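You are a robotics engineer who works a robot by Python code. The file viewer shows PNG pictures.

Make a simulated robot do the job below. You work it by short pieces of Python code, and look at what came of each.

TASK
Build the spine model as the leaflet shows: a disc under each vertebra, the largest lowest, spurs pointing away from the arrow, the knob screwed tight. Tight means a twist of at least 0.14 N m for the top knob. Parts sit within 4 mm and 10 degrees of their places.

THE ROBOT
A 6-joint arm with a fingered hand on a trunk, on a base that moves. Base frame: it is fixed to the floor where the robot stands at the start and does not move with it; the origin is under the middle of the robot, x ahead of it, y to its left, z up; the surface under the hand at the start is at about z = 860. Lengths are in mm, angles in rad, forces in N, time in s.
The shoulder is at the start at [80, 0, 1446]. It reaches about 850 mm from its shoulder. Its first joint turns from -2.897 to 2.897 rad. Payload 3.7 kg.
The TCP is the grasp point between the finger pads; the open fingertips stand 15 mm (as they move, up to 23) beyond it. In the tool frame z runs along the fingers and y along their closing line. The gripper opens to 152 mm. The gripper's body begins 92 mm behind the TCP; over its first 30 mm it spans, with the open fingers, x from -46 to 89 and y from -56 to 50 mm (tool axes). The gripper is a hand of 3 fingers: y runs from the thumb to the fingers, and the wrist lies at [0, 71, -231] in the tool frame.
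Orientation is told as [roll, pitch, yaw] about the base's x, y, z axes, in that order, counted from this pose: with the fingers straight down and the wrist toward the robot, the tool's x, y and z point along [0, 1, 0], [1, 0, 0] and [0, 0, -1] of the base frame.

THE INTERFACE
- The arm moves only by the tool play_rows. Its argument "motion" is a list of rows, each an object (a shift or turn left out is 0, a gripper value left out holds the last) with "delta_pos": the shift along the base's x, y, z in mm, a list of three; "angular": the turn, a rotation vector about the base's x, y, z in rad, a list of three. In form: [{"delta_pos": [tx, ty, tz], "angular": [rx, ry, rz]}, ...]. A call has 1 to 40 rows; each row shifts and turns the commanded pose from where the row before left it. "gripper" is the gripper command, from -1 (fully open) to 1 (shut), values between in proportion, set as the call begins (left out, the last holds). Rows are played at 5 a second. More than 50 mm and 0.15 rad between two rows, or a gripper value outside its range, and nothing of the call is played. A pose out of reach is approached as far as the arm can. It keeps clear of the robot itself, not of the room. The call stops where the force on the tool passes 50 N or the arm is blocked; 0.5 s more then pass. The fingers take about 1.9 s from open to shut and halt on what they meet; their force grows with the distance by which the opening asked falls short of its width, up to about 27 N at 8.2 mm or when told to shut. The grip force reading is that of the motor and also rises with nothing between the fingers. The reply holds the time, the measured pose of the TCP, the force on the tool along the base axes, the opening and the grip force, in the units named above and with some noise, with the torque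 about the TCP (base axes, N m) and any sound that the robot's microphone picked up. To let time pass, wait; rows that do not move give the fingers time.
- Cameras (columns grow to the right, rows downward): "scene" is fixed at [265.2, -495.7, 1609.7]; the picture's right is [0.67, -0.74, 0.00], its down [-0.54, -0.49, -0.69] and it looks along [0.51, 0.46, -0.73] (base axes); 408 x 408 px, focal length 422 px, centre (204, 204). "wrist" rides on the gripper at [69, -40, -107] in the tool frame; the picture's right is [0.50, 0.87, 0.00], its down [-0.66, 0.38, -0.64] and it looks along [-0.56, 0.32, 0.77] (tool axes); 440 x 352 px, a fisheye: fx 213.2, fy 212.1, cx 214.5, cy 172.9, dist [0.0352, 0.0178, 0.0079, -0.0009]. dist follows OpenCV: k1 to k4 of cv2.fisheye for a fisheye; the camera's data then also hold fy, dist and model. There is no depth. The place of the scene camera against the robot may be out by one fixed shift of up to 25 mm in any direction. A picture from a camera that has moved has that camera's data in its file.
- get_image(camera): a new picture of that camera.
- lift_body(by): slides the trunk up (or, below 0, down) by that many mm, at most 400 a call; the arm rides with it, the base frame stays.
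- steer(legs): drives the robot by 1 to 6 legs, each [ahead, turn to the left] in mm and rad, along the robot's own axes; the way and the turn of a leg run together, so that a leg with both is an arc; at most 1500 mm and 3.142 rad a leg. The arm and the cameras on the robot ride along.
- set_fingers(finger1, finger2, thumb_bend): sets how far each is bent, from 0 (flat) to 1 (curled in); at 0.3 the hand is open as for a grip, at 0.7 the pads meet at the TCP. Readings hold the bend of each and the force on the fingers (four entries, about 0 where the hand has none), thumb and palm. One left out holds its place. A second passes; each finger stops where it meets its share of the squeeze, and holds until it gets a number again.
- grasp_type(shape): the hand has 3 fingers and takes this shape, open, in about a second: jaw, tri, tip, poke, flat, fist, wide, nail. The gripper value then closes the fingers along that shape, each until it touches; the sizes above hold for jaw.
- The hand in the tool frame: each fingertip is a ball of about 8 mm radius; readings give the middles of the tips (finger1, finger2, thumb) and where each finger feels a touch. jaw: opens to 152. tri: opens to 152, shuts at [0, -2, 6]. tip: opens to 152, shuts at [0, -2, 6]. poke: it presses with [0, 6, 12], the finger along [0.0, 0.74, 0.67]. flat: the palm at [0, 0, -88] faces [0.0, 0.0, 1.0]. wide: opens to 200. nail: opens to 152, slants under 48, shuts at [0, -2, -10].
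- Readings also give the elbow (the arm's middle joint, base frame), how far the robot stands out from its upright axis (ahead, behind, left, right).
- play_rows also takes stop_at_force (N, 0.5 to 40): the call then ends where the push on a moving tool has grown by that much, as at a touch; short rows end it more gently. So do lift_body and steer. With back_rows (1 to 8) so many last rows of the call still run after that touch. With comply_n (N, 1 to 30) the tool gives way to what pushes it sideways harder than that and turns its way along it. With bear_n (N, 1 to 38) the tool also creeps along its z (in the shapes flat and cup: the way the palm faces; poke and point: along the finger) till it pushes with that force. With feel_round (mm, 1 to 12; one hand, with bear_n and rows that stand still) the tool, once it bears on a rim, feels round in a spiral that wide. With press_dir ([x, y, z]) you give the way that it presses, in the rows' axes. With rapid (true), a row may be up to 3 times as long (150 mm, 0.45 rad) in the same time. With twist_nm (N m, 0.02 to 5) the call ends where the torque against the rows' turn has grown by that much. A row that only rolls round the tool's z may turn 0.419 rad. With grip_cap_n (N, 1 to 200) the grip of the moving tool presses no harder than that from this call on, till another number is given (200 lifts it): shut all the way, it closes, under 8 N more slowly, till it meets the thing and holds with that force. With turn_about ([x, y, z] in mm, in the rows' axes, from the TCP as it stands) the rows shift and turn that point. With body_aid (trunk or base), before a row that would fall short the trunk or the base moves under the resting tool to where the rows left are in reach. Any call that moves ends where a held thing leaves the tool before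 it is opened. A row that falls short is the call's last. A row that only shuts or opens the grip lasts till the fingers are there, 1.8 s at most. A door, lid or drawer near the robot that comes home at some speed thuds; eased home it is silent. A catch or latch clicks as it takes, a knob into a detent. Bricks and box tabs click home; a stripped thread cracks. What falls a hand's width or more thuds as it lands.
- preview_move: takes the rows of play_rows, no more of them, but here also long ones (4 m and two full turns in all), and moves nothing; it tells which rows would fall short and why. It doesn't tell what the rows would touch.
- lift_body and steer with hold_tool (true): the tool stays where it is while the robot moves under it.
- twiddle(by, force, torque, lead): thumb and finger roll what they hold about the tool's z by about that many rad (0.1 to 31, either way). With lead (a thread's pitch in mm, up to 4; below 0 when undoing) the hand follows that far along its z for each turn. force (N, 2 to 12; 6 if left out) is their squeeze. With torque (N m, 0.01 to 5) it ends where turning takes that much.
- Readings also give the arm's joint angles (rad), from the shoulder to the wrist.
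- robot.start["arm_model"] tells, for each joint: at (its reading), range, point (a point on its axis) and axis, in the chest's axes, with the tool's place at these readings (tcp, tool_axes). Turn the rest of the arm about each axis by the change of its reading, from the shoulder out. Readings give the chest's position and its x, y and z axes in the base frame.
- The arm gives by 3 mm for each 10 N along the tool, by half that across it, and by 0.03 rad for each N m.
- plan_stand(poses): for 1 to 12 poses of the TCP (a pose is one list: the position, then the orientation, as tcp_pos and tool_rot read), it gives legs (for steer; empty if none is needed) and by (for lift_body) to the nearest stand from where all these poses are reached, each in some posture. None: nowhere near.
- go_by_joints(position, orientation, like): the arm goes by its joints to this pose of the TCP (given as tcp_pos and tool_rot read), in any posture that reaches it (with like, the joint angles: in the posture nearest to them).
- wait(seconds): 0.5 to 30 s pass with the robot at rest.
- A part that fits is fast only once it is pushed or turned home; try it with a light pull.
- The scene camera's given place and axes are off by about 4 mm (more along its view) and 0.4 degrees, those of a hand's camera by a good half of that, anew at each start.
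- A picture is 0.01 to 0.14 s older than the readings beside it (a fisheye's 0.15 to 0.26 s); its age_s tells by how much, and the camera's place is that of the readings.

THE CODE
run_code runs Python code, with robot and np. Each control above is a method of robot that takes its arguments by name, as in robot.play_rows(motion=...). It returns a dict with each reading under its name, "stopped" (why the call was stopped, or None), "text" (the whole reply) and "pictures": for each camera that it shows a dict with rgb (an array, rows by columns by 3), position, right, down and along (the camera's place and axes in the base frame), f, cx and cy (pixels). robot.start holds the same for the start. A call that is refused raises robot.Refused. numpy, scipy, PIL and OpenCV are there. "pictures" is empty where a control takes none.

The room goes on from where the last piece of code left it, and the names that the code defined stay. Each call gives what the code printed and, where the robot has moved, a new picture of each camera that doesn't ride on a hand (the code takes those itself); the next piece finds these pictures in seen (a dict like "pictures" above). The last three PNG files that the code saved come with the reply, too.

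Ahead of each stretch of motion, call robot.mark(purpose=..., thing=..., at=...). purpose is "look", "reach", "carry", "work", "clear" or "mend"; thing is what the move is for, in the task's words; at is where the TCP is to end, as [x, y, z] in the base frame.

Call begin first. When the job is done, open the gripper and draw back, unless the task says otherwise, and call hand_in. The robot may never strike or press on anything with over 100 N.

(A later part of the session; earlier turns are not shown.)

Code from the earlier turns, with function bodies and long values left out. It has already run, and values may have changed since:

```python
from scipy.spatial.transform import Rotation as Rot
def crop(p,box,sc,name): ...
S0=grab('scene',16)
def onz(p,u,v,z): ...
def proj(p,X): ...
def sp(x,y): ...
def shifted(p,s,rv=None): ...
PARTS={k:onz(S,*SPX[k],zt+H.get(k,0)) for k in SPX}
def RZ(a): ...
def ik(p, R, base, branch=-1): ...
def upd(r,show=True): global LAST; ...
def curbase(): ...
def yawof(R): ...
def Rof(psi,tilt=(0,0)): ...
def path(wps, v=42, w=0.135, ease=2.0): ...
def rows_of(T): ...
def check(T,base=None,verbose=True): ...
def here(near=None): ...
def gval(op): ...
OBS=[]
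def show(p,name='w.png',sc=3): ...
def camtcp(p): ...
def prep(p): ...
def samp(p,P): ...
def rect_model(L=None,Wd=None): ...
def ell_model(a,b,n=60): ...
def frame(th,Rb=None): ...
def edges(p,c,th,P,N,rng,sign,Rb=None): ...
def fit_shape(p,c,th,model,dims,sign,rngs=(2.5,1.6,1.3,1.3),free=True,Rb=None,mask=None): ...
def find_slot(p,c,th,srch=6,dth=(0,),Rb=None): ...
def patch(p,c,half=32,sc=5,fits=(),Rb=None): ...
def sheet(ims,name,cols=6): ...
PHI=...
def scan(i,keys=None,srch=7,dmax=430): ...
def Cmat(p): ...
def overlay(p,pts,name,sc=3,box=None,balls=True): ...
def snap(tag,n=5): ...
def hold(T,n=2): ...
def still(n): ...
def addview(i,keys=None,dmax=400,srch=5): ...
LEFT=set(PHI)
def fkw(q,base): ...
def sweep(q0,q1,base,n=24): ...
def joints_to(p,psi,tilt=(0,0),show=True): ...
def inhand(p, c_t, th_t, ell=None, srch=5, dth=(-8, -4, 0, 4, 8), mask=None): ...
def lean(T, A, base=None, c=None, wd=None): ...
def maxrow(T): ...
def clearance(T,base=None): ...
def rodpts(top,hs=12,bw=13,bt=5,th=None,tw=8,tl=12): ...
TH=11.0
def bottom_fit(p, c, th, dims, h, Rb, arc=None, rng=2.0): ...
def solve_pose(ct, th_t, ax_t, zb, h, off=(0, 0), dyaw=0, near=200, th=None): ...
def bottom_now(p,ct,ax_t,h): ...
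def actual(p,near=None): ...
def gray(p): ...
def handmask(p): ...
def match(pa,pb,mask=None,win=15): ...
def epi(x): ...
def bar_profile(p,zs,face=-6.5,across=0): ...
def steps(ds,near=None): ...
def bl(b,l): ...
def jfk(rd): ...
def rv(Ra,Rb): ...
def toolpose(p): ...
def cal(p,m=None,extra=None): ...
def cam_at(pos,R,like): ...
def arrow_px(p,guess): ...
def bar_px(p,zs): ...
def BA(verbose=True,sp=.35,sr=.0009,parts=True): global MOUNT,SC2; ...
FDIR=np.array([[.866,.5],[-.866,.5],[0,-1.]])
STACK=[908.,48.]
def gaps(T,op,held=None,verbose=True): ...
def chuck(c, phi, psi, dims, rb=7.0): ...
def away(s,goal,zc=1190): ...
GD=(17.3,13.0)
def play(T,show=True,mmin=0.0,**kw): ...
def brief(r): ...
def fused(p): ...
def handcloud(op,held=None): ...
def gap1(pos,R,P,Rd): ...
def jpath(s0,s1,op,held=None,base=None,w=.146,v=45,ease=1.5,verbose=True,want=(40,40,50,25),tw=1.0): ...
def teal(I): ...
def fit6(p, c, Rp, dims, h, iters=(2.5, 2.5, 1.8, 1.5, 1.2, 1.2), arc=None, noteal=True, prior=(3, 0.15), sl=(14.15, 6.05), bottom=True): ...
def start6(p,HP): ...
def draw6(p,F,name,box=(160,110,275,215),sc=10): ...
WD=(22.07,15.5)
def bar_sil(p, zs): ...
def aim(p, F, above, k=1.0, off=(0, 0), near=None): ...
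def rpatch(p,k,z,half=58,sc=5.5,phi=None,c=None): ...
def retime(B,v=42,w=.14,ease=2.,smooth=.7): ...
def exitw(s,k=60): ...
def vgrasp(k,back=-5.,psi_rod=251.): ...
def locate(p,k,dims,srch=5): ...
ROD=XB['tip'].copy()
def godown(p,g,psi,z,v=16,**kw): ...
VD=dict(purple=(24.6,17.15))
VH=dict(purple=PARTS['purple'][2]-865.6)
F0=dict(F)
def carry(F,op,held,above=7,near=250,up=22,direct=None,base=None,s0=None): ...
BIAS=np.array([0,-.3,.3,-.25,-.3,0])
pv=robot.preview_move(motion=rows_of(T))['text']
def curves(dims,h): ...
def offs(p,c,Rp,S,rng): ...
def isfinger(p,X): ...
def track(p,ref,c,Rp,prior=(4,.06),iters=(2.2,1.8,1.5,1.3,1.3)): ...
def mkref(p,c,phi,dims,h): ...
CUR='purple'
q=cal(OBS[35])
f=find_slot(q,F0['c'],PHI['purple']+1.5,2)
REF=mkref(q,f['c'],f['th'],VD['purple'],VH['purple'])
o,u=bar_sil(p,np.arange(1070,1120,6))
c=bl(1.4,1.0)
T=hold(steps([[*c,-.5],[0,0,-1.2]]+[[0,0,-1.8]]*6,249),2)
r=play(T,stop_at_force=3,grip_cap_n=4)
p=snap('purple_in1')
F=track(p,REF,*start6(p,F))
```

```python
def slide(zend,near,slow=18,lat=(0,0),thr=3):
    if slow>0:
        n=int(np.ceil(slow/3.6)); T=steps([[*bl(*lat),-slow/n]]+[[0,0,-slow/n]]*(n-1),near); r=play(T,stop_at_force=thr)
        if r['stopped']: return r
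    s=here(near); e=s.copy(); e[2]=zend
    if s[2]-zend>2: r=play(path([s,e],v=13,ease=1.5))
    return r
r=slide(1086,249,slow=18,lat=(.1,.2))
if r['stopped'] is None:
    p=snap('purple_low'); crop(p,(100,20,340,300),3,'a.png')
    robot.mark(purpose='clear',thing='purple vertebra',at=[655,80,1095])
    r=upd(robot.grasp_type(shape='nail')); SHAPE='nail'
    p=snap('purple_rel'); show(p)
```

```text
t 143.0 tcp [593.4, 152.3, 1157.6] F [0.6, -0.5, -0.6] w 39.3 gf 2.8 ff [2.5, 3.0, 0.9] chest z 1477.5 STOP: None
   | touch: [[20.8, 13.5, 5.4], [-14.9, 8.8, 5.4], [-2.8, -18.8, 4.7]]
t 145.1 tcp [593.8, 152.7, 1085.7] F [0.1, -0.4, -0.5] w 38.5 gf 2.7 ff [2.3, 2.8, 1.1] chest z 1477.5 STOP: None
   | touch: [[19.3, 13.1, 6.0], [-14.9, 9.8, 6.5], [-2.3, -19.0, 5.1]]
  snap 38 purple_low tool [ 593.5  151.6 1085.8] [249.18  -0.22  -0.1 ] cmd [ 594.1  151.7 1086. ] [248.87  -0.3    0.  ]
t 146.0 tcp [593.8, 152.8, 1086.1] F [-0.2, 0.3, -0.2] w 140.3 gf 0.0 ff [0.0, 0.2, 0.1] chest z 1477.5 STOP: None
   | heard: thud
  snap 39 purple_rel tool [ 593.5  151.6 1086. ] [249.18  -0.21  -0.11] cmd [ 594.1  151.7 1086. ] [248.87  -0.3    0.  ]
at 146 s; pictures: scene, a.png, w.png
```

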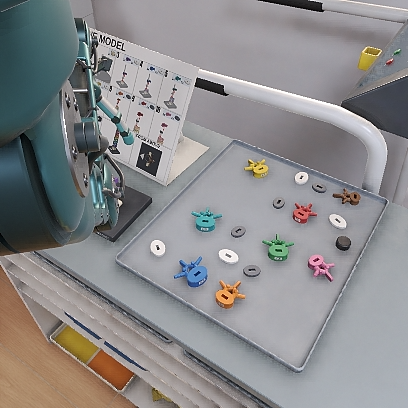

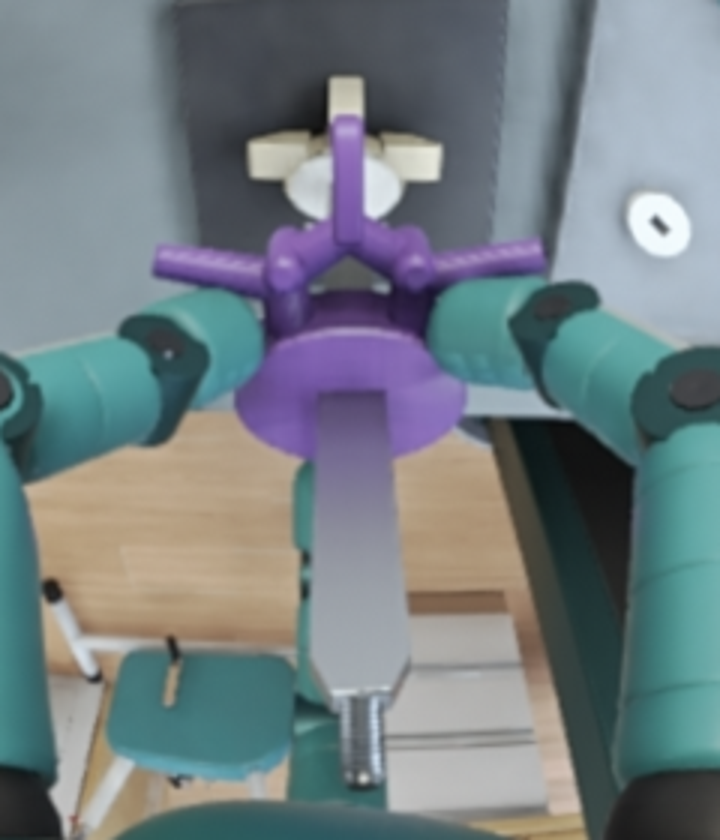

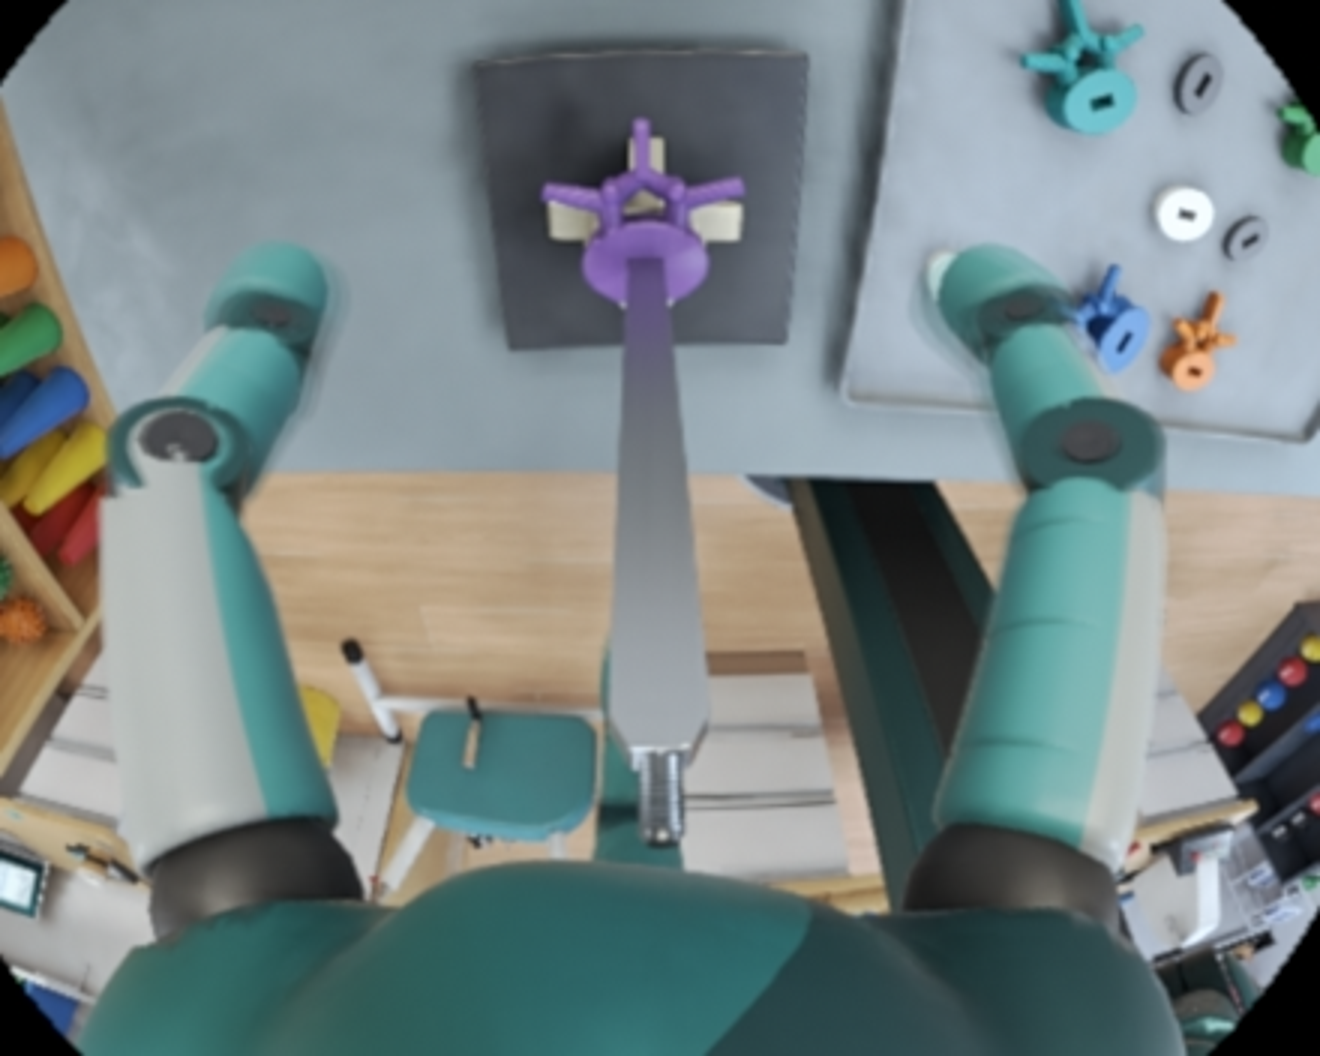

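```python
LEFT.discard('purple'); STACK[0]=940; STACK[1]=58; FLOOR=865.6
VD.update(blue=(23.6,16.5),teal=(22.3,15.9),green=(21,15.2),yellow=(20,14.6),orange=(18.9,14),red=(17.6,13.1),pink=(15.5,12),brown=(14,11))
PHI.update(pink=-108,w4=100)
def partcloud(k):
    c=PARTS[k]; P=[]; top=c[2]
    if k=='knob': dims=(14,14)
    elif k in VD: dims=VD[k]
    else: dims=WD if k[0]=='w' else GD
    E,_=ell_model(*dims,n=40)
    for z in np.linspace(FLOOR+1,top,4): P+=[[*e,z,0] for e in E]
    P+=[[*(e*s),top,0] for e in E[::2] for s in (.35,.7)]
    if k in VD:
        a,b=dims; zm=FLOOR+(top-FLOOR)*.6; lt=a+13 if k not in('pink','brown') else a+12
        for s in np.linspace(0,1,7):
            for sg in (-1,1):
                P.append([b+7+7*s,sg*(.6*a+(lt-.6*a)*s),zm+2*s,3.3]); P.append([b-3+12*s,sg*.56*a,zm,4]); P.append([b+10,sg*.5*a,FLOOR+3+(top-FLOOR)*s,3.5])
            P.append([b+16+24*s,0,zm-2*s,4])
    P=np.array(P); M=RZ(np.radians(PHI.get(k,0)))[:2,:2]; P[:,:2]=c[:2]+P[:,:2]@M.T; return P
S=shifted(S0,SC2[:3],SC2[3:])
TRAY=np.array([onz(S,*sp(x,y),877.5)[:2] for x,y in ((470,52),(1240,352),(800,1212))]); print(TRAY.round(0))
TRAY=np.vstack([TRAY,TRAY[0]+TRAY[2]-TRAY[1]]); print(TRAY[3].round(0))
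def rimcloud():
    P=[]; cen=TRAY.mean(0)
    for a,b in zip(TRAY,np.roll(TRAY,-1,0)):
        for s in np.linspace(0,1,160):
            x=a+(b-a)*s
            for z in (875.5,870): P.append([*x,z,2.5])
    return np.array(P)
RIM=rimcloud()
def fingercloud(op,shape):
    r=op/2+8.4
    if shape=='nail': poly=np.array([[r,-10.5,8.7],[r+12,-14,10],[r+24,-18,10],[69+(r-29)*.4,-49,12]])
    else: poly=np.array([[r,6.5,9.3],[r+9,-8,10],[r+15,-20,10],[66+(r-43)*.35,-50,12]])
    P=[]
    for d in FDIR:
        for a,b in zip(poly[:-1],poly[1:]):
            for s in np.linspace(0,1,5): x=a+(b-a)*s; P.append([*(d*x[0]),x[1],x[2]])
    return np.array(P)
def room(state,op,shape,skip=()):
    Fc=fingercloud(op,shape); H=state[:3]+Fc[:,:3]@Rof(state[3],state[4:6]).T; out={}
    for k in [k for k in list(LEFT)+['knob','rim'] if k not in skip]:
        C=RIM if k=='rim' else partcloud(k)
        d=(np.linalg.norm(H[:,None]-C[None,:,:3],axis=-1)-Fc[:,3:4]-C[None,:,3]).min()
        if d<15: out[k]=round(float(d),1)
    return out
def options(k,psis,cz=None,op=43):
    b=curbase(); b=(*b[:3],cz or b[3])
    for psi in psis:
        g,rr=chuck(PARTS[k],PHI[k],psi,WD if k[0]=='w' else GD,rb=7.5); s=np.array([*g,863,psi,0,0]); o=ik(s[:3],Rof(psi),b); o2=ik(s[:3]+[0,0,45],Rof(psi),b)
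        print(psi,'rod yaw %.0f'%((psi+TH-PHI[k])%180+180),'r %.1f'%rr,'margin %.2f %.2f reach %.0f'%(o[1],o2[1],o[2]),room(s,op,'nail',skip=(k,)))
options('w2',range(245,300,5))
```

```text
[[ 998.   84.]
 [1064. -340.]
 [ 571. -411.]]
[505.  13.]
245 rod yaw 246 r 25.6 margin 0.91 0.76 reach 70 {'g2': 11.2, 'blue': 2.9, 'orange': 13.2, 'teal': 13.6}
250 rod yaw 252 r 25.6 margin 0.86 0.71 reach 66 {'blue': 6.0, 'orange': 10.1, 'teal': 12.5}
255 rod yaw 256 r 25.6 margin 0.81 0.66 reach 63 {'blue': 9.3, 'orange': 7.3, 'teal': 12.6}
260 rod yaw 262 r 25.5 margin 0.76 0.62 reach 59 {'blue': 12.9, 'orange': 5.1, 'teal': 14.0}
265 rod yaw 266 r 25.5 margin 0.71 0.57 reach 55 {'orange': 3.8}
270 rod yaw 272 r 25.5 margin 0.67 0.52 reach 51 {'orange': 3.5}
275 rod yaw 276 r 25.4 margin 0.62 0.47 reach 47 {'orange': 4.6}
280 rod yaw 282 r 25.4 margin 0.57 0.42 reach 43 {'orange': 6.9}
285 rod yaw 286 r 25.4 margin 0.53 0.37 reach 39 {'orange': 10.1}
290 rod yaw 292 r 25.5 margin 0.49 0.33 reach 35 {'orange': 8.4}
295 rod yaw 296 r 25.5 margin 0.45 0.28 reach 31 {'blue': 10.1, 'g1': 13.3, 'orange': 4.8}
at 146 s; pictures: none, as the robot has not moved
```

```python
def travel(goal,op,near=None,k=60,base=None,via=None,long=False,v=42):
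    s=here(near); goal=np.r_[goal,[0]*(6-len(goal))].astype(float); E=exitw(s,k)
    if long: B=np.vstack([E,jpath(E[-1],goal,op,base=base,verbose=False,want=(40,40,50,20))[1:]])
    else:
        pre=goal.copy(); d=goal[:2]-E[-1,:2]; pre[:2]-=d*.12; pre[2]=goal[2]+min(40,max(0,E[-1,2]-goal[2])*.25); pre[3]=goal[3]-(goal[3]-s[3])*.1
        B=np.vstack([E]+([via] if via is not None else [])+[pre,goal])
    T=retime(B,w=.14,v=v,smooth=.55); check(T,base); gaps(T[:5],140); gaps(T,op); return T
g,rr=chuck(PARTS['w2'],PHI['w2'],251,WD,rb=7.5)
T=travel([*g,900,251],43,near=249); print(T.round(0))
robot.mark(purpose='reach',thing='white disc',at=[*g,863])
r=play(hold(T,3),gripper=gval(43)); print(r['fingertips']); p=snap('w2_hover'); f,e=locate(p,'w2',WD); overlay(p,[],'a.png',4,(50,40,380,270))
```

```text
rows 12 joint margin 0.099 reach margin 91.1 max step 0.12 q end [-0.04  0.25  0.    1.36  0.62 -1.28  2.  ] elbow end [ 405. -269. 1156.] min elbow z 1156
   gaps: rod 12 stack 126 leaflet 154
   gaps: rod 8 stack 125 leaflet 159
[[ 594.  152. 1086.  249.   -0.    0.]
 [ 600.  144. 1089.  249.   -0.    0.]
 [ 618.  122. 1096.  249.   -0.    0.]
 [ 642.   90. 1094.  249.   -0.    0.]
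 [ 656.   57. 1078.  249.   -0.    0.]
 [ 661.   25. 1054.  249.   -0.    0.]
 [ 666.   -7. 1030.  250.   -0.    0.]
 [ 670.  -38. 1007.  250.   -0.    0.]
 [ 674.  -70.  983.  250.   -0.    0.]
 [ 679. -102.  959.  251.   -0.    0.]
 [ 683. -130.  932.  251.   -0.    0.]
 [ 685. -149.  908.  251.   -0.    0.]
 [ 686. -155.  900.  251.    0.    0.]]
t 149.3 tcp [687.4, -156.0, 900.7] F [-0.31, -0.12, -0.04] w 42.5 gf 0.1 ff [0.0, 0.0, 0.0] chest z 1477.5 STOP: None
[[24.0, 15.0, -10.0], [-26.4, 14.8, -9.6], [-0.5, -29.2, -10.5]]
  snap 40 w2_hover tool [ 686.4 -156.   900.2] [251.28   0.1   -0.32] cmd [ 686.3 -154.6  900. ] [251.   0.   0.]
   w2 slot [ 0.1 -0.1  0. ] th 11.3 [14.3  6.2] q 0.98 | ell [ 0.1 -0.1  0. ] th 10.9 [22.14 15.36] q 0.81
at 149 s; pictures: scene, a.png
```

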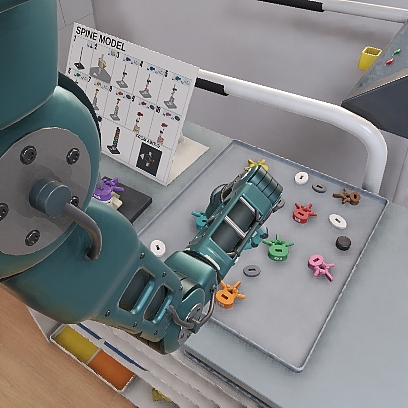

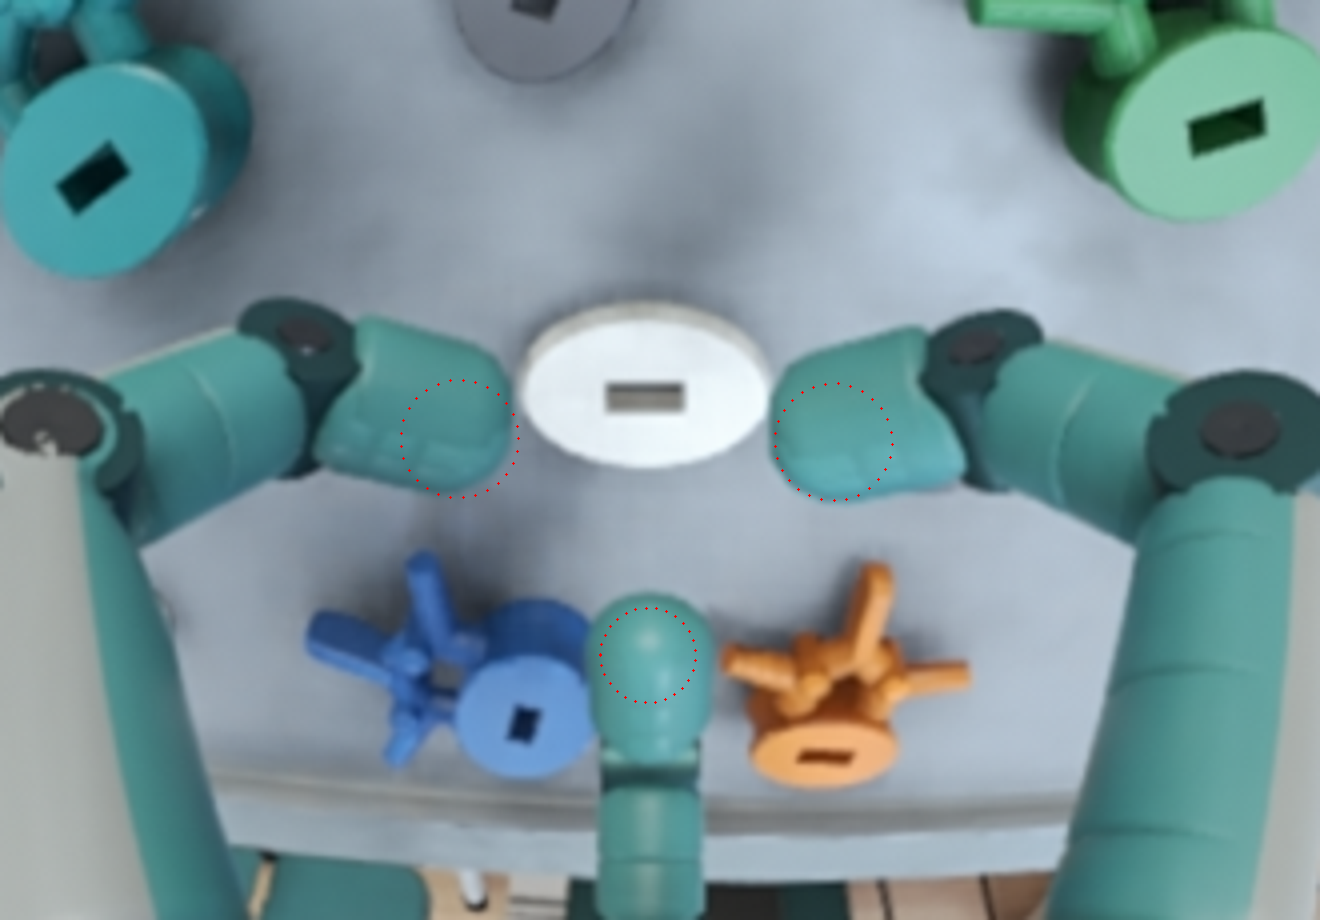

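```python
def pick_disc(p,k,psi,cap=3.5,op=None):
    dims=WD if k[0]=='w' else GD
    g,rr=chuck(PARTS[k],PHI[k],psi,dims,rb=7.5)
    r=godown(p,g,psi,865.2,v=14,**({} if op is None else dict(gripper=gval(op))))
    r=play(still(4),bear_n=3); print(r['fingertips'])
    r=play(still(5),gripper=1,grip_cap_n=cap,bear_n=3); print(r['fingertips'])
    q=snap(k+'_grip'); t,R=toolpose(q)
    F=fit6(q,PARTS[k],RZ(np.radians(PHI[k])),dims,7,iters=(3,2.5,1.8,1.5,1.2,1.2),prior=(.6,.03)); draw6(q,F,'a.png',(140,100,295,225),7); LEFT.discard(k); return F
addview(40); PHI['w2']=11.1
F=pick_disc(p,'w2',252)
```

```text
40 blue [ 0.5 -0.1  0. ] 84.8 [13.2  5.8] 0.91 202
    40 teal [-0.1 -0.6  0. ] 35.2 [14.  6.] 0.98 153
    40 green [-0.1  0.1  0. ] 35.7 [14.  6.] 0.97 152
    40 orange [0.6 0.1 0. ] 6.2 [14.1  5.4] 0.96 220
    40 w2 [ 0.1 -0.1  0. ] 11.3 [14.3  6.2] 0.98 155
    40 g1 [-0.1 -0.2  0. ] 78.9 [14.4  6.4] 0.98 134
t 150.6 tcp [685.8, -154.3, 865.4] F [-0.6, -0.8, 0.7] w 42.5 gf 0.1 ff [0.0, 0.0, 0.0] chest z 1477.5 STOP: None
t 151.8 tcp [686.1, -154.9, 862.0] F [-0.64, 0.3, 1.63] w 42.6 gf 0.0 ff [1.6, 2.1, 0.6] chest z 1477.9 STOP: None
   | touch: [[20.1, 13.8, -1.6], [-23.0, 13.0, -1.6], [0.1, -29.4, -1.6]]
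[[24.0, 15.0, -10.0], [-26.4, 14.8, -9.6], [-0.5, -29.2, -10.5]]
t 153.0 tcp [686.4, -154.9, 861.8] F [-0.02, -0.43, 3.01] w 35.6 gf 3.9 ff [3.2, 3.1, 1.8] chest z 1478.4 STOP: None
   | touch: [[16.4, 11.4, -8.9], [-18.8, 9.6, -8.7], [-0.3, -20.9, -8.2]]
[[20.8, 12.3, -9.8], [-22.2, 12.7, -10.8], [-0.7, -25.2, -10.4]]
  snap 41 w2_grip tool [ 686.7 -153.6  862.7] [251.79   0.08  -0.33] cmd [ 686.2 -153.6  863.3] [251.72  -0.07   0.23]
   fit6 ct [ -2.21   0.98 -10.64] lean [-0.2  0.2] th 119.0 q 0.77 sd [0.22 0.07 0.27] [0.8 0.4 1.2]
at 153 s; pictures: scene, a.png
```

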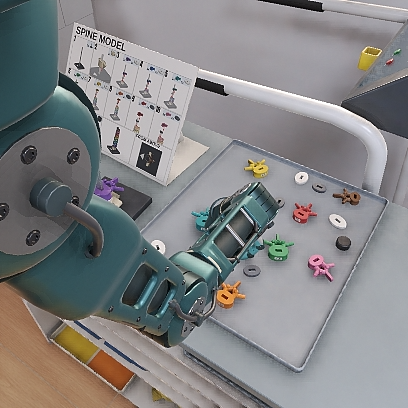

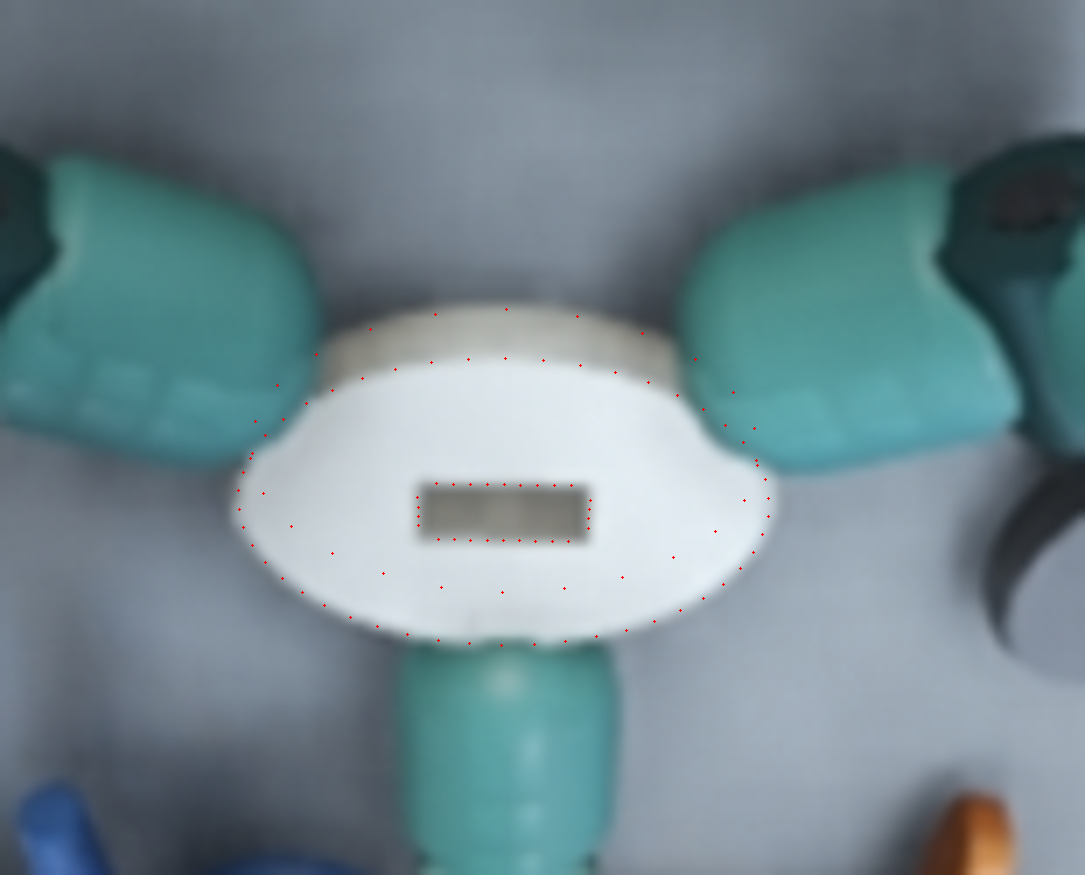

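```python
FLOOR=864.5
def carry(F,op,held,above=7,near=250,up=25,base=None,s0=None,long=False):
    s0=here(near) if s0 is None else s0
    want=solve_pose(F['ct'],F['th'],F['ax'],ROD[2]+above,F['h'],near=near)+BIAS
    s1=s0+[0,0,up,0,0,0]; pre=want+[0,0,13,0,0,0]
    if long:
        J=jpath(s1,pre,op,held,base=base,verbose=False,want=(35,35,50,22)); B=np.vstack([s0,J,J[-1]-[0,0,13,0,0,0]])
    else:
        d=s0[:2]-want[:2]; L=np.linalg.norm(d); d/=L; f=lambda l:want[3]+(s0[3]-want[3])*l/L
        B=path([s1,[*(want[:2]+d*min(125,L*.75)),want[2]-35 if L>200 else want[2]-70,f(min(125,L*.75)),0,0],[*(want[:2]+d*60),want[2]+12,f(45),0,0],[*(want[:2]+d*12),want[2]+13,want[3],*want[4:]],want],v=10,w=.03,ease=.01); B=np.vstack([s0,B])
    T=retime(B,w=.143,smooth=.35); check(T,base); gaps(T[2:-1],op,held); print('   ',np.round(maxrow(T),3),'max tilt %.0f'%np.linalg.norm(T[:,4:6],axis=1).max()); return T
F=fit6(cal(OBS[-1]),F['c'],F['Rp'],WD,8,iters=(1.5,1.2,1.2),prior=(.3,.02)); F0=dict(F); F0['ax']=np.array([0,0,1.])
BIAS=np.array([.3,0,0,-.25,0,0])
T=carry(F0,36,(24,-2),above=7,near=252); print(T.round(0))
robot.mark(purpose='carry',thing='white disc',at=[595,149,1086])
r=play(hold(T,3)); print(r['fingertips']); p=snap('w2_over',8)
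F=fit6(p,*start6(p,F0),WD,8,prior=(3,.2)); bottom_now(p,F['ct'],F['ax'],8); draw6(p,F,'a.png',(140,70,295,225),7)
o,u=bar_sil(p,np.arange(1080,1135,10)); print(o.round(2),u)
```

```text
fit6 ct [ -2.46   1.12 -10.38] lean [-0.3  0.1] th 118.8 q 0.79 sd [0.17 0.07 0.21] [0.7 0.3 1.1]
rows 14 joint margin 0.111 reach margin 64.4 max step 0.14 q end [-0.77  0.73  0.    1.59  0.22 -1.64  2.89] elbow end [ 443.  -90. 1246.] min elbow z 1156
   gaps: rod 14 stack 155 leaflet 193
    [39.878  0.001] max tilt 0
[[ 686. -154.  863.  252.   -0.    0.]
 [ 686. -153.  873.  252.   -0.    0.]
 [ 684. -146.  902.  252.   -0.    0.]
 [ 679. -128.  937.  252.   -0.    0.]
 [ 673. -107.  971.  252.   -0.    0.]
 [ 666.  -85. 1003.  252.   -0.    0.]
 [ 659.  -61. 1034.  252.   -0.    0.]
 [ 652.  -36. 1064.  252.   -0.    0.]
 [ 644.  -10. 1093.  252.   -0.    0.]
 [ 636.   18. 1121.  252.   -0.    0.]
 [ 628.   46. 1148.  252.   -0.    0.]
 [ 619.   76. 1172.  252.   -0.    0.]
 [ 608.  114. 1179.  252.    0.    0.]
 [ 599.  141. 1172.  252.    0.    0.]
 [ 597.  149. 1166.  252.    0.    0.]]
t 156.9 tcp [597.6, 150.4, 1165.1] F [0.02, 0.27, -0.33] w 35.3 gf 2.7 ff [1.5, 1.8, 1.0] chest z 1478.4 STOP: None
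   | touch: [[14.6, 10.2, -10.0], [-17.3, 9.5, -9.4], [-1.9, -19.3, -10.2]]
[[22.9, 13.5, -10.1], [-21.7, 13.0, -9.7], [-0.7, -25.2, -10.4]]
  snap 42 w2_over tool [ 597.7  149.6 1165.3] [252.3    0.34  -0.1 ] cmd [ 597.2  148.9 1166.5] [251.92   0.     0.  ]
   fit6 ct [-2.5   1.17 -9.98] lean [0.8 0.4] th 118.4 q 0.80 sd [0.23 0.08 0.28] [0.8 0.4 1.3]
   underside: back 0.93 left 0.35 above tip 5.5 | bore leans back 0.72 left -0.43 deg
[[1080.     -1.1     0.85   41.64]
 [1090.     -1.08    0.58   46.76]
 [1100.     -0.92    0.43   44.96]
 [1110.     -0.9     1.07   43.81]
 [1120.     -0.8     0.81   47.9 ]
 [1130.     -0.97    0.87   44.59]] [ 0.19651017 -0.98050179  0.        ]
at 157 s; pictures: scene, a.png
```

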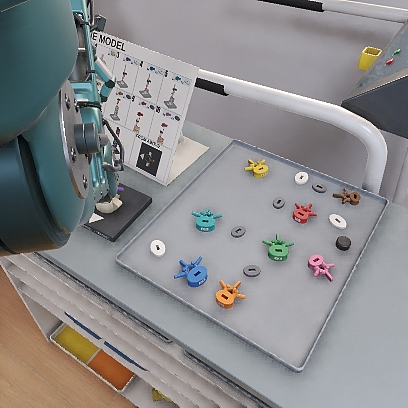

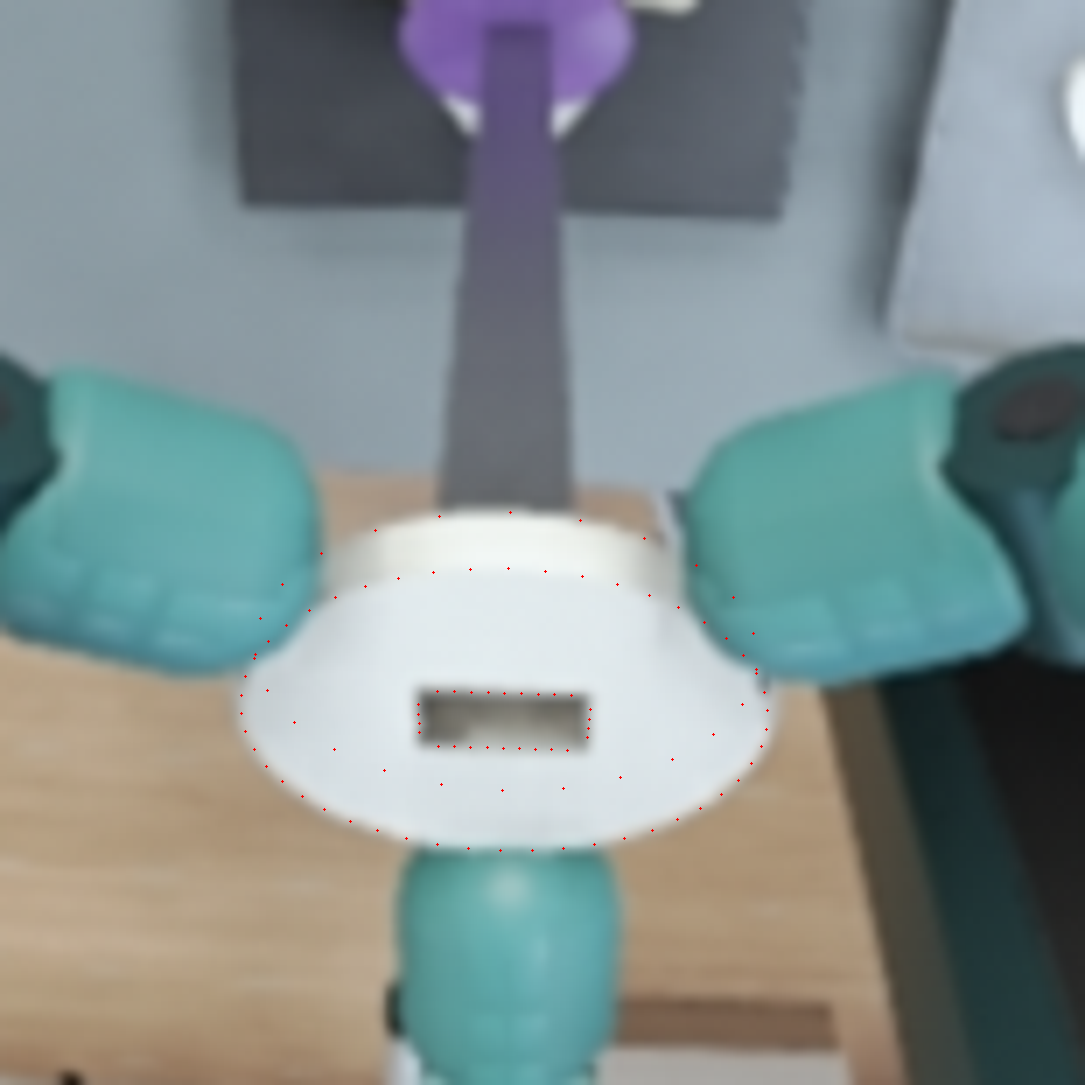

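```python
ZP=879.5; PC=np.array([604.3,150.6,ZP])
def plate(p,verbose=True):
    M=frame(TH); v=M.T@(p['position']-PC); J=[];O=[];Wt=[]
    for n in ([1,0],[-1,0],[0,1],[0,-1]):
        n=np.array(n,float); t=np.array([-n[1],n[0]]); P=n*75+np.outer(np.linspace(-68,68,28),t); N=np.tile(n,(28,1))
        c=PC.copy()
        if v@n>75: c[2]-=16
        off,gm,ok=edges(p,c,TH,P,N,6,1); uv=proj(p,c+P@M.T); ins=samp(p,c+(P-N*7)@M.T); out=samp(p,c+(P+N*7)@M.T)
        ok&=(gm>12)&(uv[:,1]>4)&(ins.mean(-1)<115)&(np.ptp(ins,axis=-1)<25)&(np.ptp(out,axis=-1)<38)&(out.mean(-1)<190)
        J.append(np.c_[N,P[:,0]*N[:,1]-P[:,1]*N[:,0],np.ones(28)]); O.append(off); Wt.append(ok*1.)
    cnt=[int(w.sum()) for w in Wt]; J=np.vstack(J); O=np.concatenate(O); w0=np.concatenate(Wt); w=w0.copy()
    for _ in range(10):
        x=np.linalg.solve(J.T@(J*w[:,None])+np.diag([1e-3,1e-3,10,.5]),J.T@(w*O)); e=O-J@x; w=w0/(1+(e/.5)**2)
    if verbose: print('   plate back %.2f left %.2f turn %.2f grow %.2f'%(x[0],x[1],np.degrees(x[2]),x[3]),cnt)
    return x
for i in (11,12,14,16,28,29,31,33,36,37,38,39,42):
    print(i,OBS[i]['tag'].ljust(12),end=''); plate(cal(OBS[i]))
```

```text
11 rod1           plate back -0.03 left -0.90 turn -0.25 grow -0.34 [27, 28, 14, 27]
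12 rod2           plate back -0.63 left -0.15 turn -0.32 grow -0.62 [27, 28, 11, 22]
14 sac_in2        plate back -0.83 left 0.13 turn -0.38 grow -0.56 [28, 27, 14, 24]
16 sac_rel        plate back -0.21 left -0.31 turn -0.27 grow -0.42 [25, 28, 25, 28]
28 w3_over        plate back -1.96 left -1.66 turn -0.27 grow -1.88 [23, 21, 9, 19]
29 w3_4mm         plate back -0.37 left 0.38 turn -0.37 grow 0.00 [8, 21, 8, 14]
31 w3_in2         plate back -0.43 left -0.60 turn -0.62 grow -0.33 [8, 21, 7, 11]
33 w3_rel         plate back 0.49 left -0.89 turn -0.39 grow 0.73 [12, 20, 13, 1]
36 purple_over    plate back -0.58 left -0.47 turn -0.47 grow -0.29 [22, 11, 19, 25]
37 purple_in1     plate back -2.80 left -0.09 turn -0.22 grow -0.21 [13, 8, 17, 26]
38 purple_low     plate back -3.25 left 0.05 turn -0.20 grow -0.13 [28, 0, 13, 24]
39 purple_rel     plate back -0.64 left -0.02 turn -0.41 grow -0.43 [28, 22, 17, 28]
42 w2_over        plate back 0.02 left 0.54 turn -0.39 grow -0.24 [26, 23, 19, 24]
at 157 s; pictures: none, as the robot has not moved
```

```python
TH=10.7
def thread(db,dl,above,near,depth=11,thr=3,**kw):
    ds=[[*bl(db,dl),-max(.5,above-2.5)*.5],[0,0,-max(.5,above-2.5)*.5]]+[[0,0,-1.7]]*3+[[0,0,-2.4]]*int(np.ceil((depth-2.6)/2.4))
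    r=play(hold(steps(ds,near),2),stop_at_force=thr,**kw); return r
r=thread(-.3,.55,5.5,252); p=snap('w2_in'); F=fit6(p,*start6(p,F),WD,8,prior=(1,.05)); bottom_now(p,F['ct'],F['ax'],8); crop(p,(140,70,295,225),5,'a.png')
fm=np.array(r.get('mean force',r['wrist_force']))
if r['stopped'] is None and np.linalg.norm(fm)<1.5:
    r=slide(1086,252,slow=16,lat=frame(TH).T@fm*.3)
    if r['stopped'] is None:
        robot.mark(purpose='clear',thing='white disc',at=[655,80,1095])
        r=upd(robot.grasp_type(shape='jaw')); SHAPE='jaw'; p=snap('w2_rel'); crop(p,(130,10,300,180),5,'b.png')
```

```text
t 159.6 tcp [597.0, 149.2, 1147.5] F [-0.71, -0.09, 0.63] w 36.0 gf 3.2 ff [1.6, 1.7, 1.3] chest z 1478.4 STOP: None
   | touch: [[14.8, 10.4, -10.2], [-17.5, 9.2, -10.9], [-2.5, -18.5, -10.6]]
  snap 43 w2_in tool [ 597.4  149.7 1147.3] [252.3    0.38  -0.09] cmd [ 596.8  149.4 1148.8] [251.92   0.     0.  ]
   fit6 ct [ -2.44   1.13 -10.79] lean [0.  0.2] th 119.0 q 0.73 sd [0.23 0.08 0.28] [0.8 0.4 1.3]
   underside: back 0.65 left 0.53 above tip -11.7 | bore leans back 0.11 left 0.16 deg
t 161.1 tcp [596.7, 149.1, 1129.9] F [0.3, 0.5, -0.5] w 35.1 gf 2.8 ff [1.4, 1.4, 1.1] chest z 1478.4 STOP: None
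   | touch: [[15.1, 9.9, -10.0], [-16.7, 9.4, -10.3], [-1.5, -19.3, -10.3]]
t 162.8 tcp [597.0, 150.1, 1085.4] F [0.4, -0.1, -0.2] w 35.5 gf 3.1 ff [1.8, 1.8, 1.4] chest z 1478.4 STOP: None
   | touch: [[15.5, 10.0, -9.6], [-16.6, 9.4, -11.2], [-2.0, -18.8, -9.8]]
t 163.7 tcp [596.9, 150.4, 1085.5] F [-0.4, -0.2, 0.6] w 144.4 gf 0.0 ff [0.0, 0.0, 0.0] chest z 1478.4 STOP: None
   | heard: thud
  snap 44 w2_rel tool [ 596.6  150.2 1085.1] [252.29   0.38  -0.1 ] cmd [ 596.5  149.4 1086. ] [251.92   0.     0.  ]
at 164 s; pictures: scene, a.png, b.png
```

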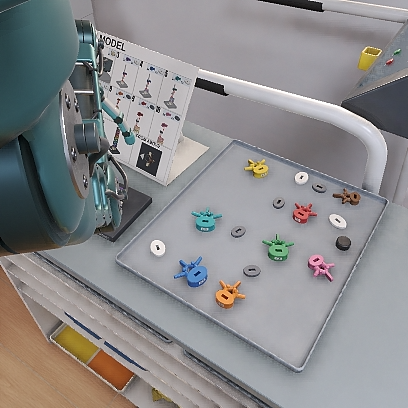

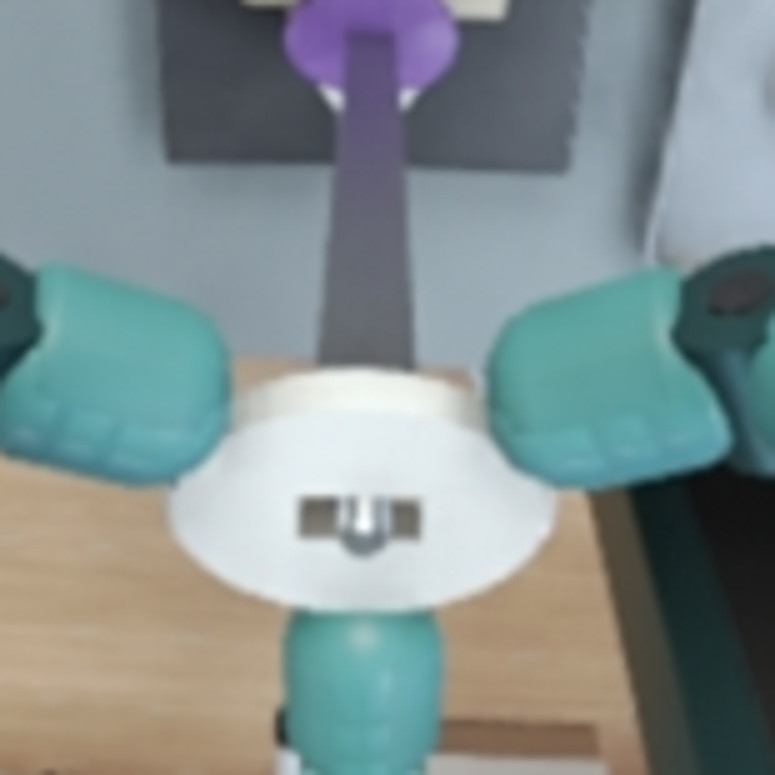

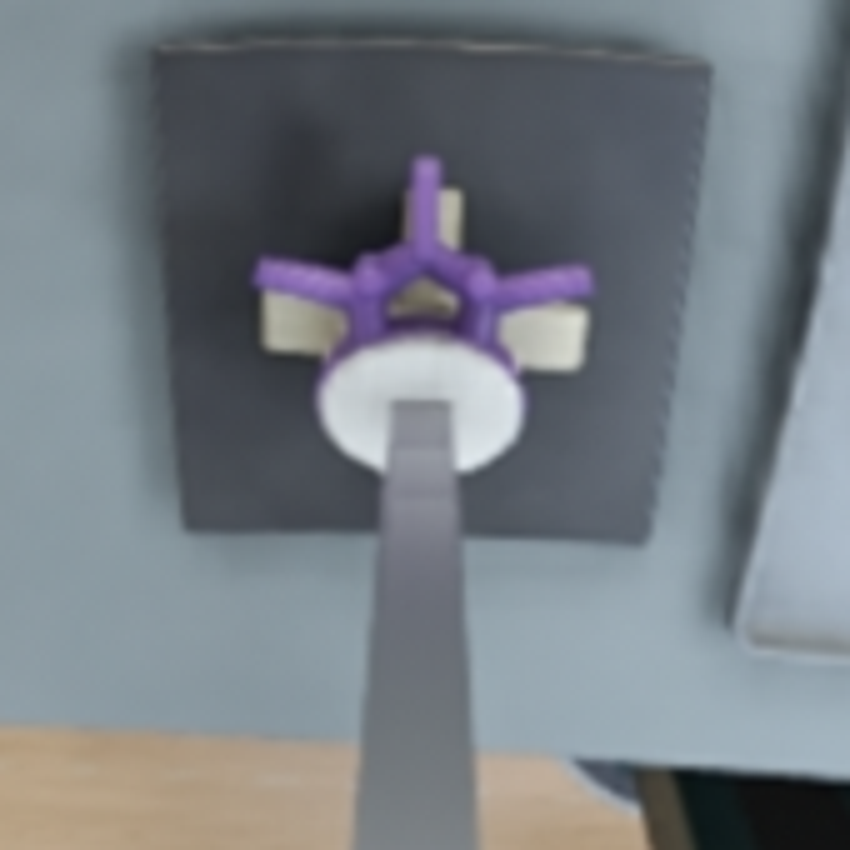

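```python
STACK[0]=948; PHI.update(blue=84.8,teal=35.2,green=35.7,orange=4.8,red=3.3)
b=curbase()
for k in ('blue','teal','green','orange','red','pink'):
    g,psi=vgrasp(k,-5,251.5); out=[]
    for cz in (1478,1440,1400,1360,1320,1280,1240):
        o=[ik([*g,z],Rof(psi),(*b[:3],cz)) for z in (882,915)]; out.append((cz,round(float(min(a[1] for a in o)),2),round(float(min(a[2] for a in o)))))
    print(k,round(psi,1),out,room(np.array([*g,883,psi,0,0]),2*(VD[k][0]+14-8.4),'jaw',skip=(k,)))
```

```text
blue 325.6 [(1478, -0.07, 78), (1440, -0.18, 104), (1400, -0.3, 129), (1360, -0.4, 152), (1320, -0.48, 172), (1280, -0.55, 190), (1240, -0.6, 204)] {'orange': -0.5}
teal 276.0 [(1478, 0.65, 20), (1440, 0.53, 43), (1400, 0.41, 65), (1360, 0.3, 85), (1320, 0.2, 103), (1280, 0.11, 118), (1240, 0.03, 130)] {}
green 276.5 [(1478, 0.45, 7), (1440, 0.31, 29), (1400, 0.2, 51), (1360, 0.09, 71), (1320, -0.0, 88), (1280, -0.08, 103), (1240, -0.16, 115)] {}
orange 245.6 [(1478, 0.58, 150), (1440, 0.46, 180), (1400, 0.34, 210), (1360, 0.21, 238), (1320, 0.08, 264), (1280, -0.05, 286), (1240, -0.18, 305)] {'blue': 12.7, 'rim': 2.6}
red 244.1 [(1478, 0.2, -61), (1440, 0.2, -41), (1400, 0.2, -22), (1360, 0.2, -4), (1320, 0.58, 11), (1280, 0.52, 24), (1240, 0.43, 34)] {'g3': 13.3}
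pink 132.8 [(1478, 0.7, 19), (1440, 0.77, 41), (1400, 0.65, 64), (1360, 0.53, 84), (1320, 0.42, 101), (1280, 0.31, 116), (1240, 0.22, 129)] {'green': 11.4}
at 164 s; pictures: none, as the robot has not moved
```

```python
g,psi=vgrasp('blue',-5,251.5); b=curbase()
sh=np.array(b[:2])+80*np.array([np.cos(b[2]),np.sin(b[2])]); d=(g-sh)/np.linalg.norm(g-sh)
for ps_ in (326,322,318,310):
    for ln in (0,3,6):
        print(ps_,ln,[round(float(ik([*g,z],Rof(ps_,(ln*d[1],-ln*d[0])),b)[1]),3) for z in (882.5,895,905,915)])
for ps_ in (326,322,318):
  for bk in (-5,-3):
    g,_=vgrasp('blue',bk); print(ps_,bk,[room(np.array([*g,883,ps_,0,0]),op,'jaw') for op in (52,56)])
for back in (30,50):
    b2=(b[0]-back*np.cos(b[2]),b[1]-back*np.sin(b[2]),b[2],b[3]); print(back,[round(float(ik([*g,z],Rof(325),b2)[1]),3) for z in (882.5,895,905,915)])
```

```text
326 0 [0.038, -0.005, -0.038, -0.071]
326 3 [0.058, 0.016, -0.017, -0.049]
326 6 [0.083, 0.041, 0.009, -0.023]
322 0 [0.066, 0.024, -0.008, -0.04]
322 3 [0.087, 0.046, 0.014, -0.017]
322 6 [0.113, 0.072, 0.04, 0.009]
318 0 [0.096, 0.055, 0.023, -0.008]
318 3 [0.118, 0.078, 0.046, 0.015]
318 6 [0.144, 0.104, 0.073, 0.042]
310 0 [0.161, 0.121, 0.09, 0.06]
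310 3 [0.184, 0.145, 0.115, 0.085]
310 6 [0.211, 0.173, 0.142, 0.112]
326 -5 [{'blue': 0.9, 'orange': 2.3}, {'blue': 1.1, 'orange': 0.5}]
326 -3 [{'blue': -0.2, 'orange': 3.8}, {'blue': -0.8, 'orange': 2.3}]
322 -5 [{'blue': 0.7, 'orange': 2.7}, {'blue': 0.1, 'orange': 1.0}]
322 -3 [{'blue': -1.2, 'orange': 4.2}, {'blue': -1.8, 'orange': 2.7}]
318 -5 [{'blue': -1.7, 'orange': 3.6}, {'blue': -2.4, 'orange': 2.0}]
318 -3 [{'blue': -3.5, 'orange': 5.1}, {'blue': -4.3, 'orange': 3.7}]
30 [0.09, 0.045, 0.01, -0.024]
50 [0.13, 0.081, 0.044, 0.009]
at 164 s; pictures: none, as the robot has not moved
```

```python
g,_=vgrasp('blue',-5); LN=np.array([d[1],-d[0]])
s=here(252); E=exitw(s); goal=np.array([*g,914,312,*(4*LN)])
B=np.vstack([E,[650,10,1020,266,0,0],[612,-112,940,296,*(3*LN)],goal]); T=retime(B,smooth=.6); check(T); gaps(T[:5],140); gaps(T,53); print(T.round(0))
robot.mark(purpose='reach',thing='blue vertebra',at=[*g,883])
r=play(hold(T,3),gripper=gval(53)); p=snap('blue_hover'); f,e=locate(p,'blue',VD['blue']); addview(len(OBS)-1); show(p)
```

```text
rows 13 joint margin 0.079 reach margin 110.8 max step 0.19 q end [-0.1   0.16  0.    1.54  0.66 -1.93  1.22] elbow end [ 375. -269. 1147.] min elbow z 1147
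   gaps: rod 12 stack 112 leaflet 159
   gaps: rod 11 stack 82 leaflet 156
[[ 597.  149. 1086.  252.    0.    0.]
 [ 603.  142. 1089.  252.    0.    0.]
 [ 622.  121. 1096.  252.    0.    0.]
 [ 646.   91. 1093.  252.    0.    0.]
 [ 656.   60. 1073.  256.    0.   -0.]
 [ 653.   33. 1045.  261.    0.   -0.]
 [ 648.    5. 1019.  267.    0.   -0.]
 [ 639.  -26.  997.  275.    0.   -1.]
 [ 629.  -56.  977.  282.    1.   -1.]
 [ 620.  -86.  957.  290.    1.   -2.]
 [ 612. -112.  940.  297.    1.   -3.]
 [ 605. -131.  926.  305.    1.   -3.]
 [ 600. -144.  917.  310.    2.   -4.]
 [ 599. -148.  914.  312.    2.   -4.]]
t 167.1 tcp [599.3, -148.1, 912.8] F [0.07, 0.25, -0.24] w 53.1 gf 0.1 ff [0.1, 0.0, 0.0] chest z 1478.4 STOP: None
  snap 45 blue_hover tool [ 599.3 -147.2  913.1] [312.4    2.03  -3.48] cmd [ 598.6 -147.7  914. ] [312.     1.66  -3.64]
   blue slot [1.2 0.8 0. ] th 84.1 [14.1  6.1] q 0.94 | ell [1.  0.7 0. ] th 81.6 [23.61 16.3 ] q 0.42
    45 blue [1.2 0.8 0. ] 84.1 [14.1  6.1] 0.94 152
    45 green [2.2 0.  0. ] 38.0 [13.2  5.6] 0.85 252
    45 orange [1.  0.5 0. ] 4.7 [13.7  5.7] 0.91 199
    45 pink [ 2.9 -0.9  0. ] -107.4 [13.7  5. ] 0.7 321
    45 g1 [2.6 0.7 0. ] 78.0 [14.   5.9] 0.96 208
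at 167 s; pictures: scene, w.png
```

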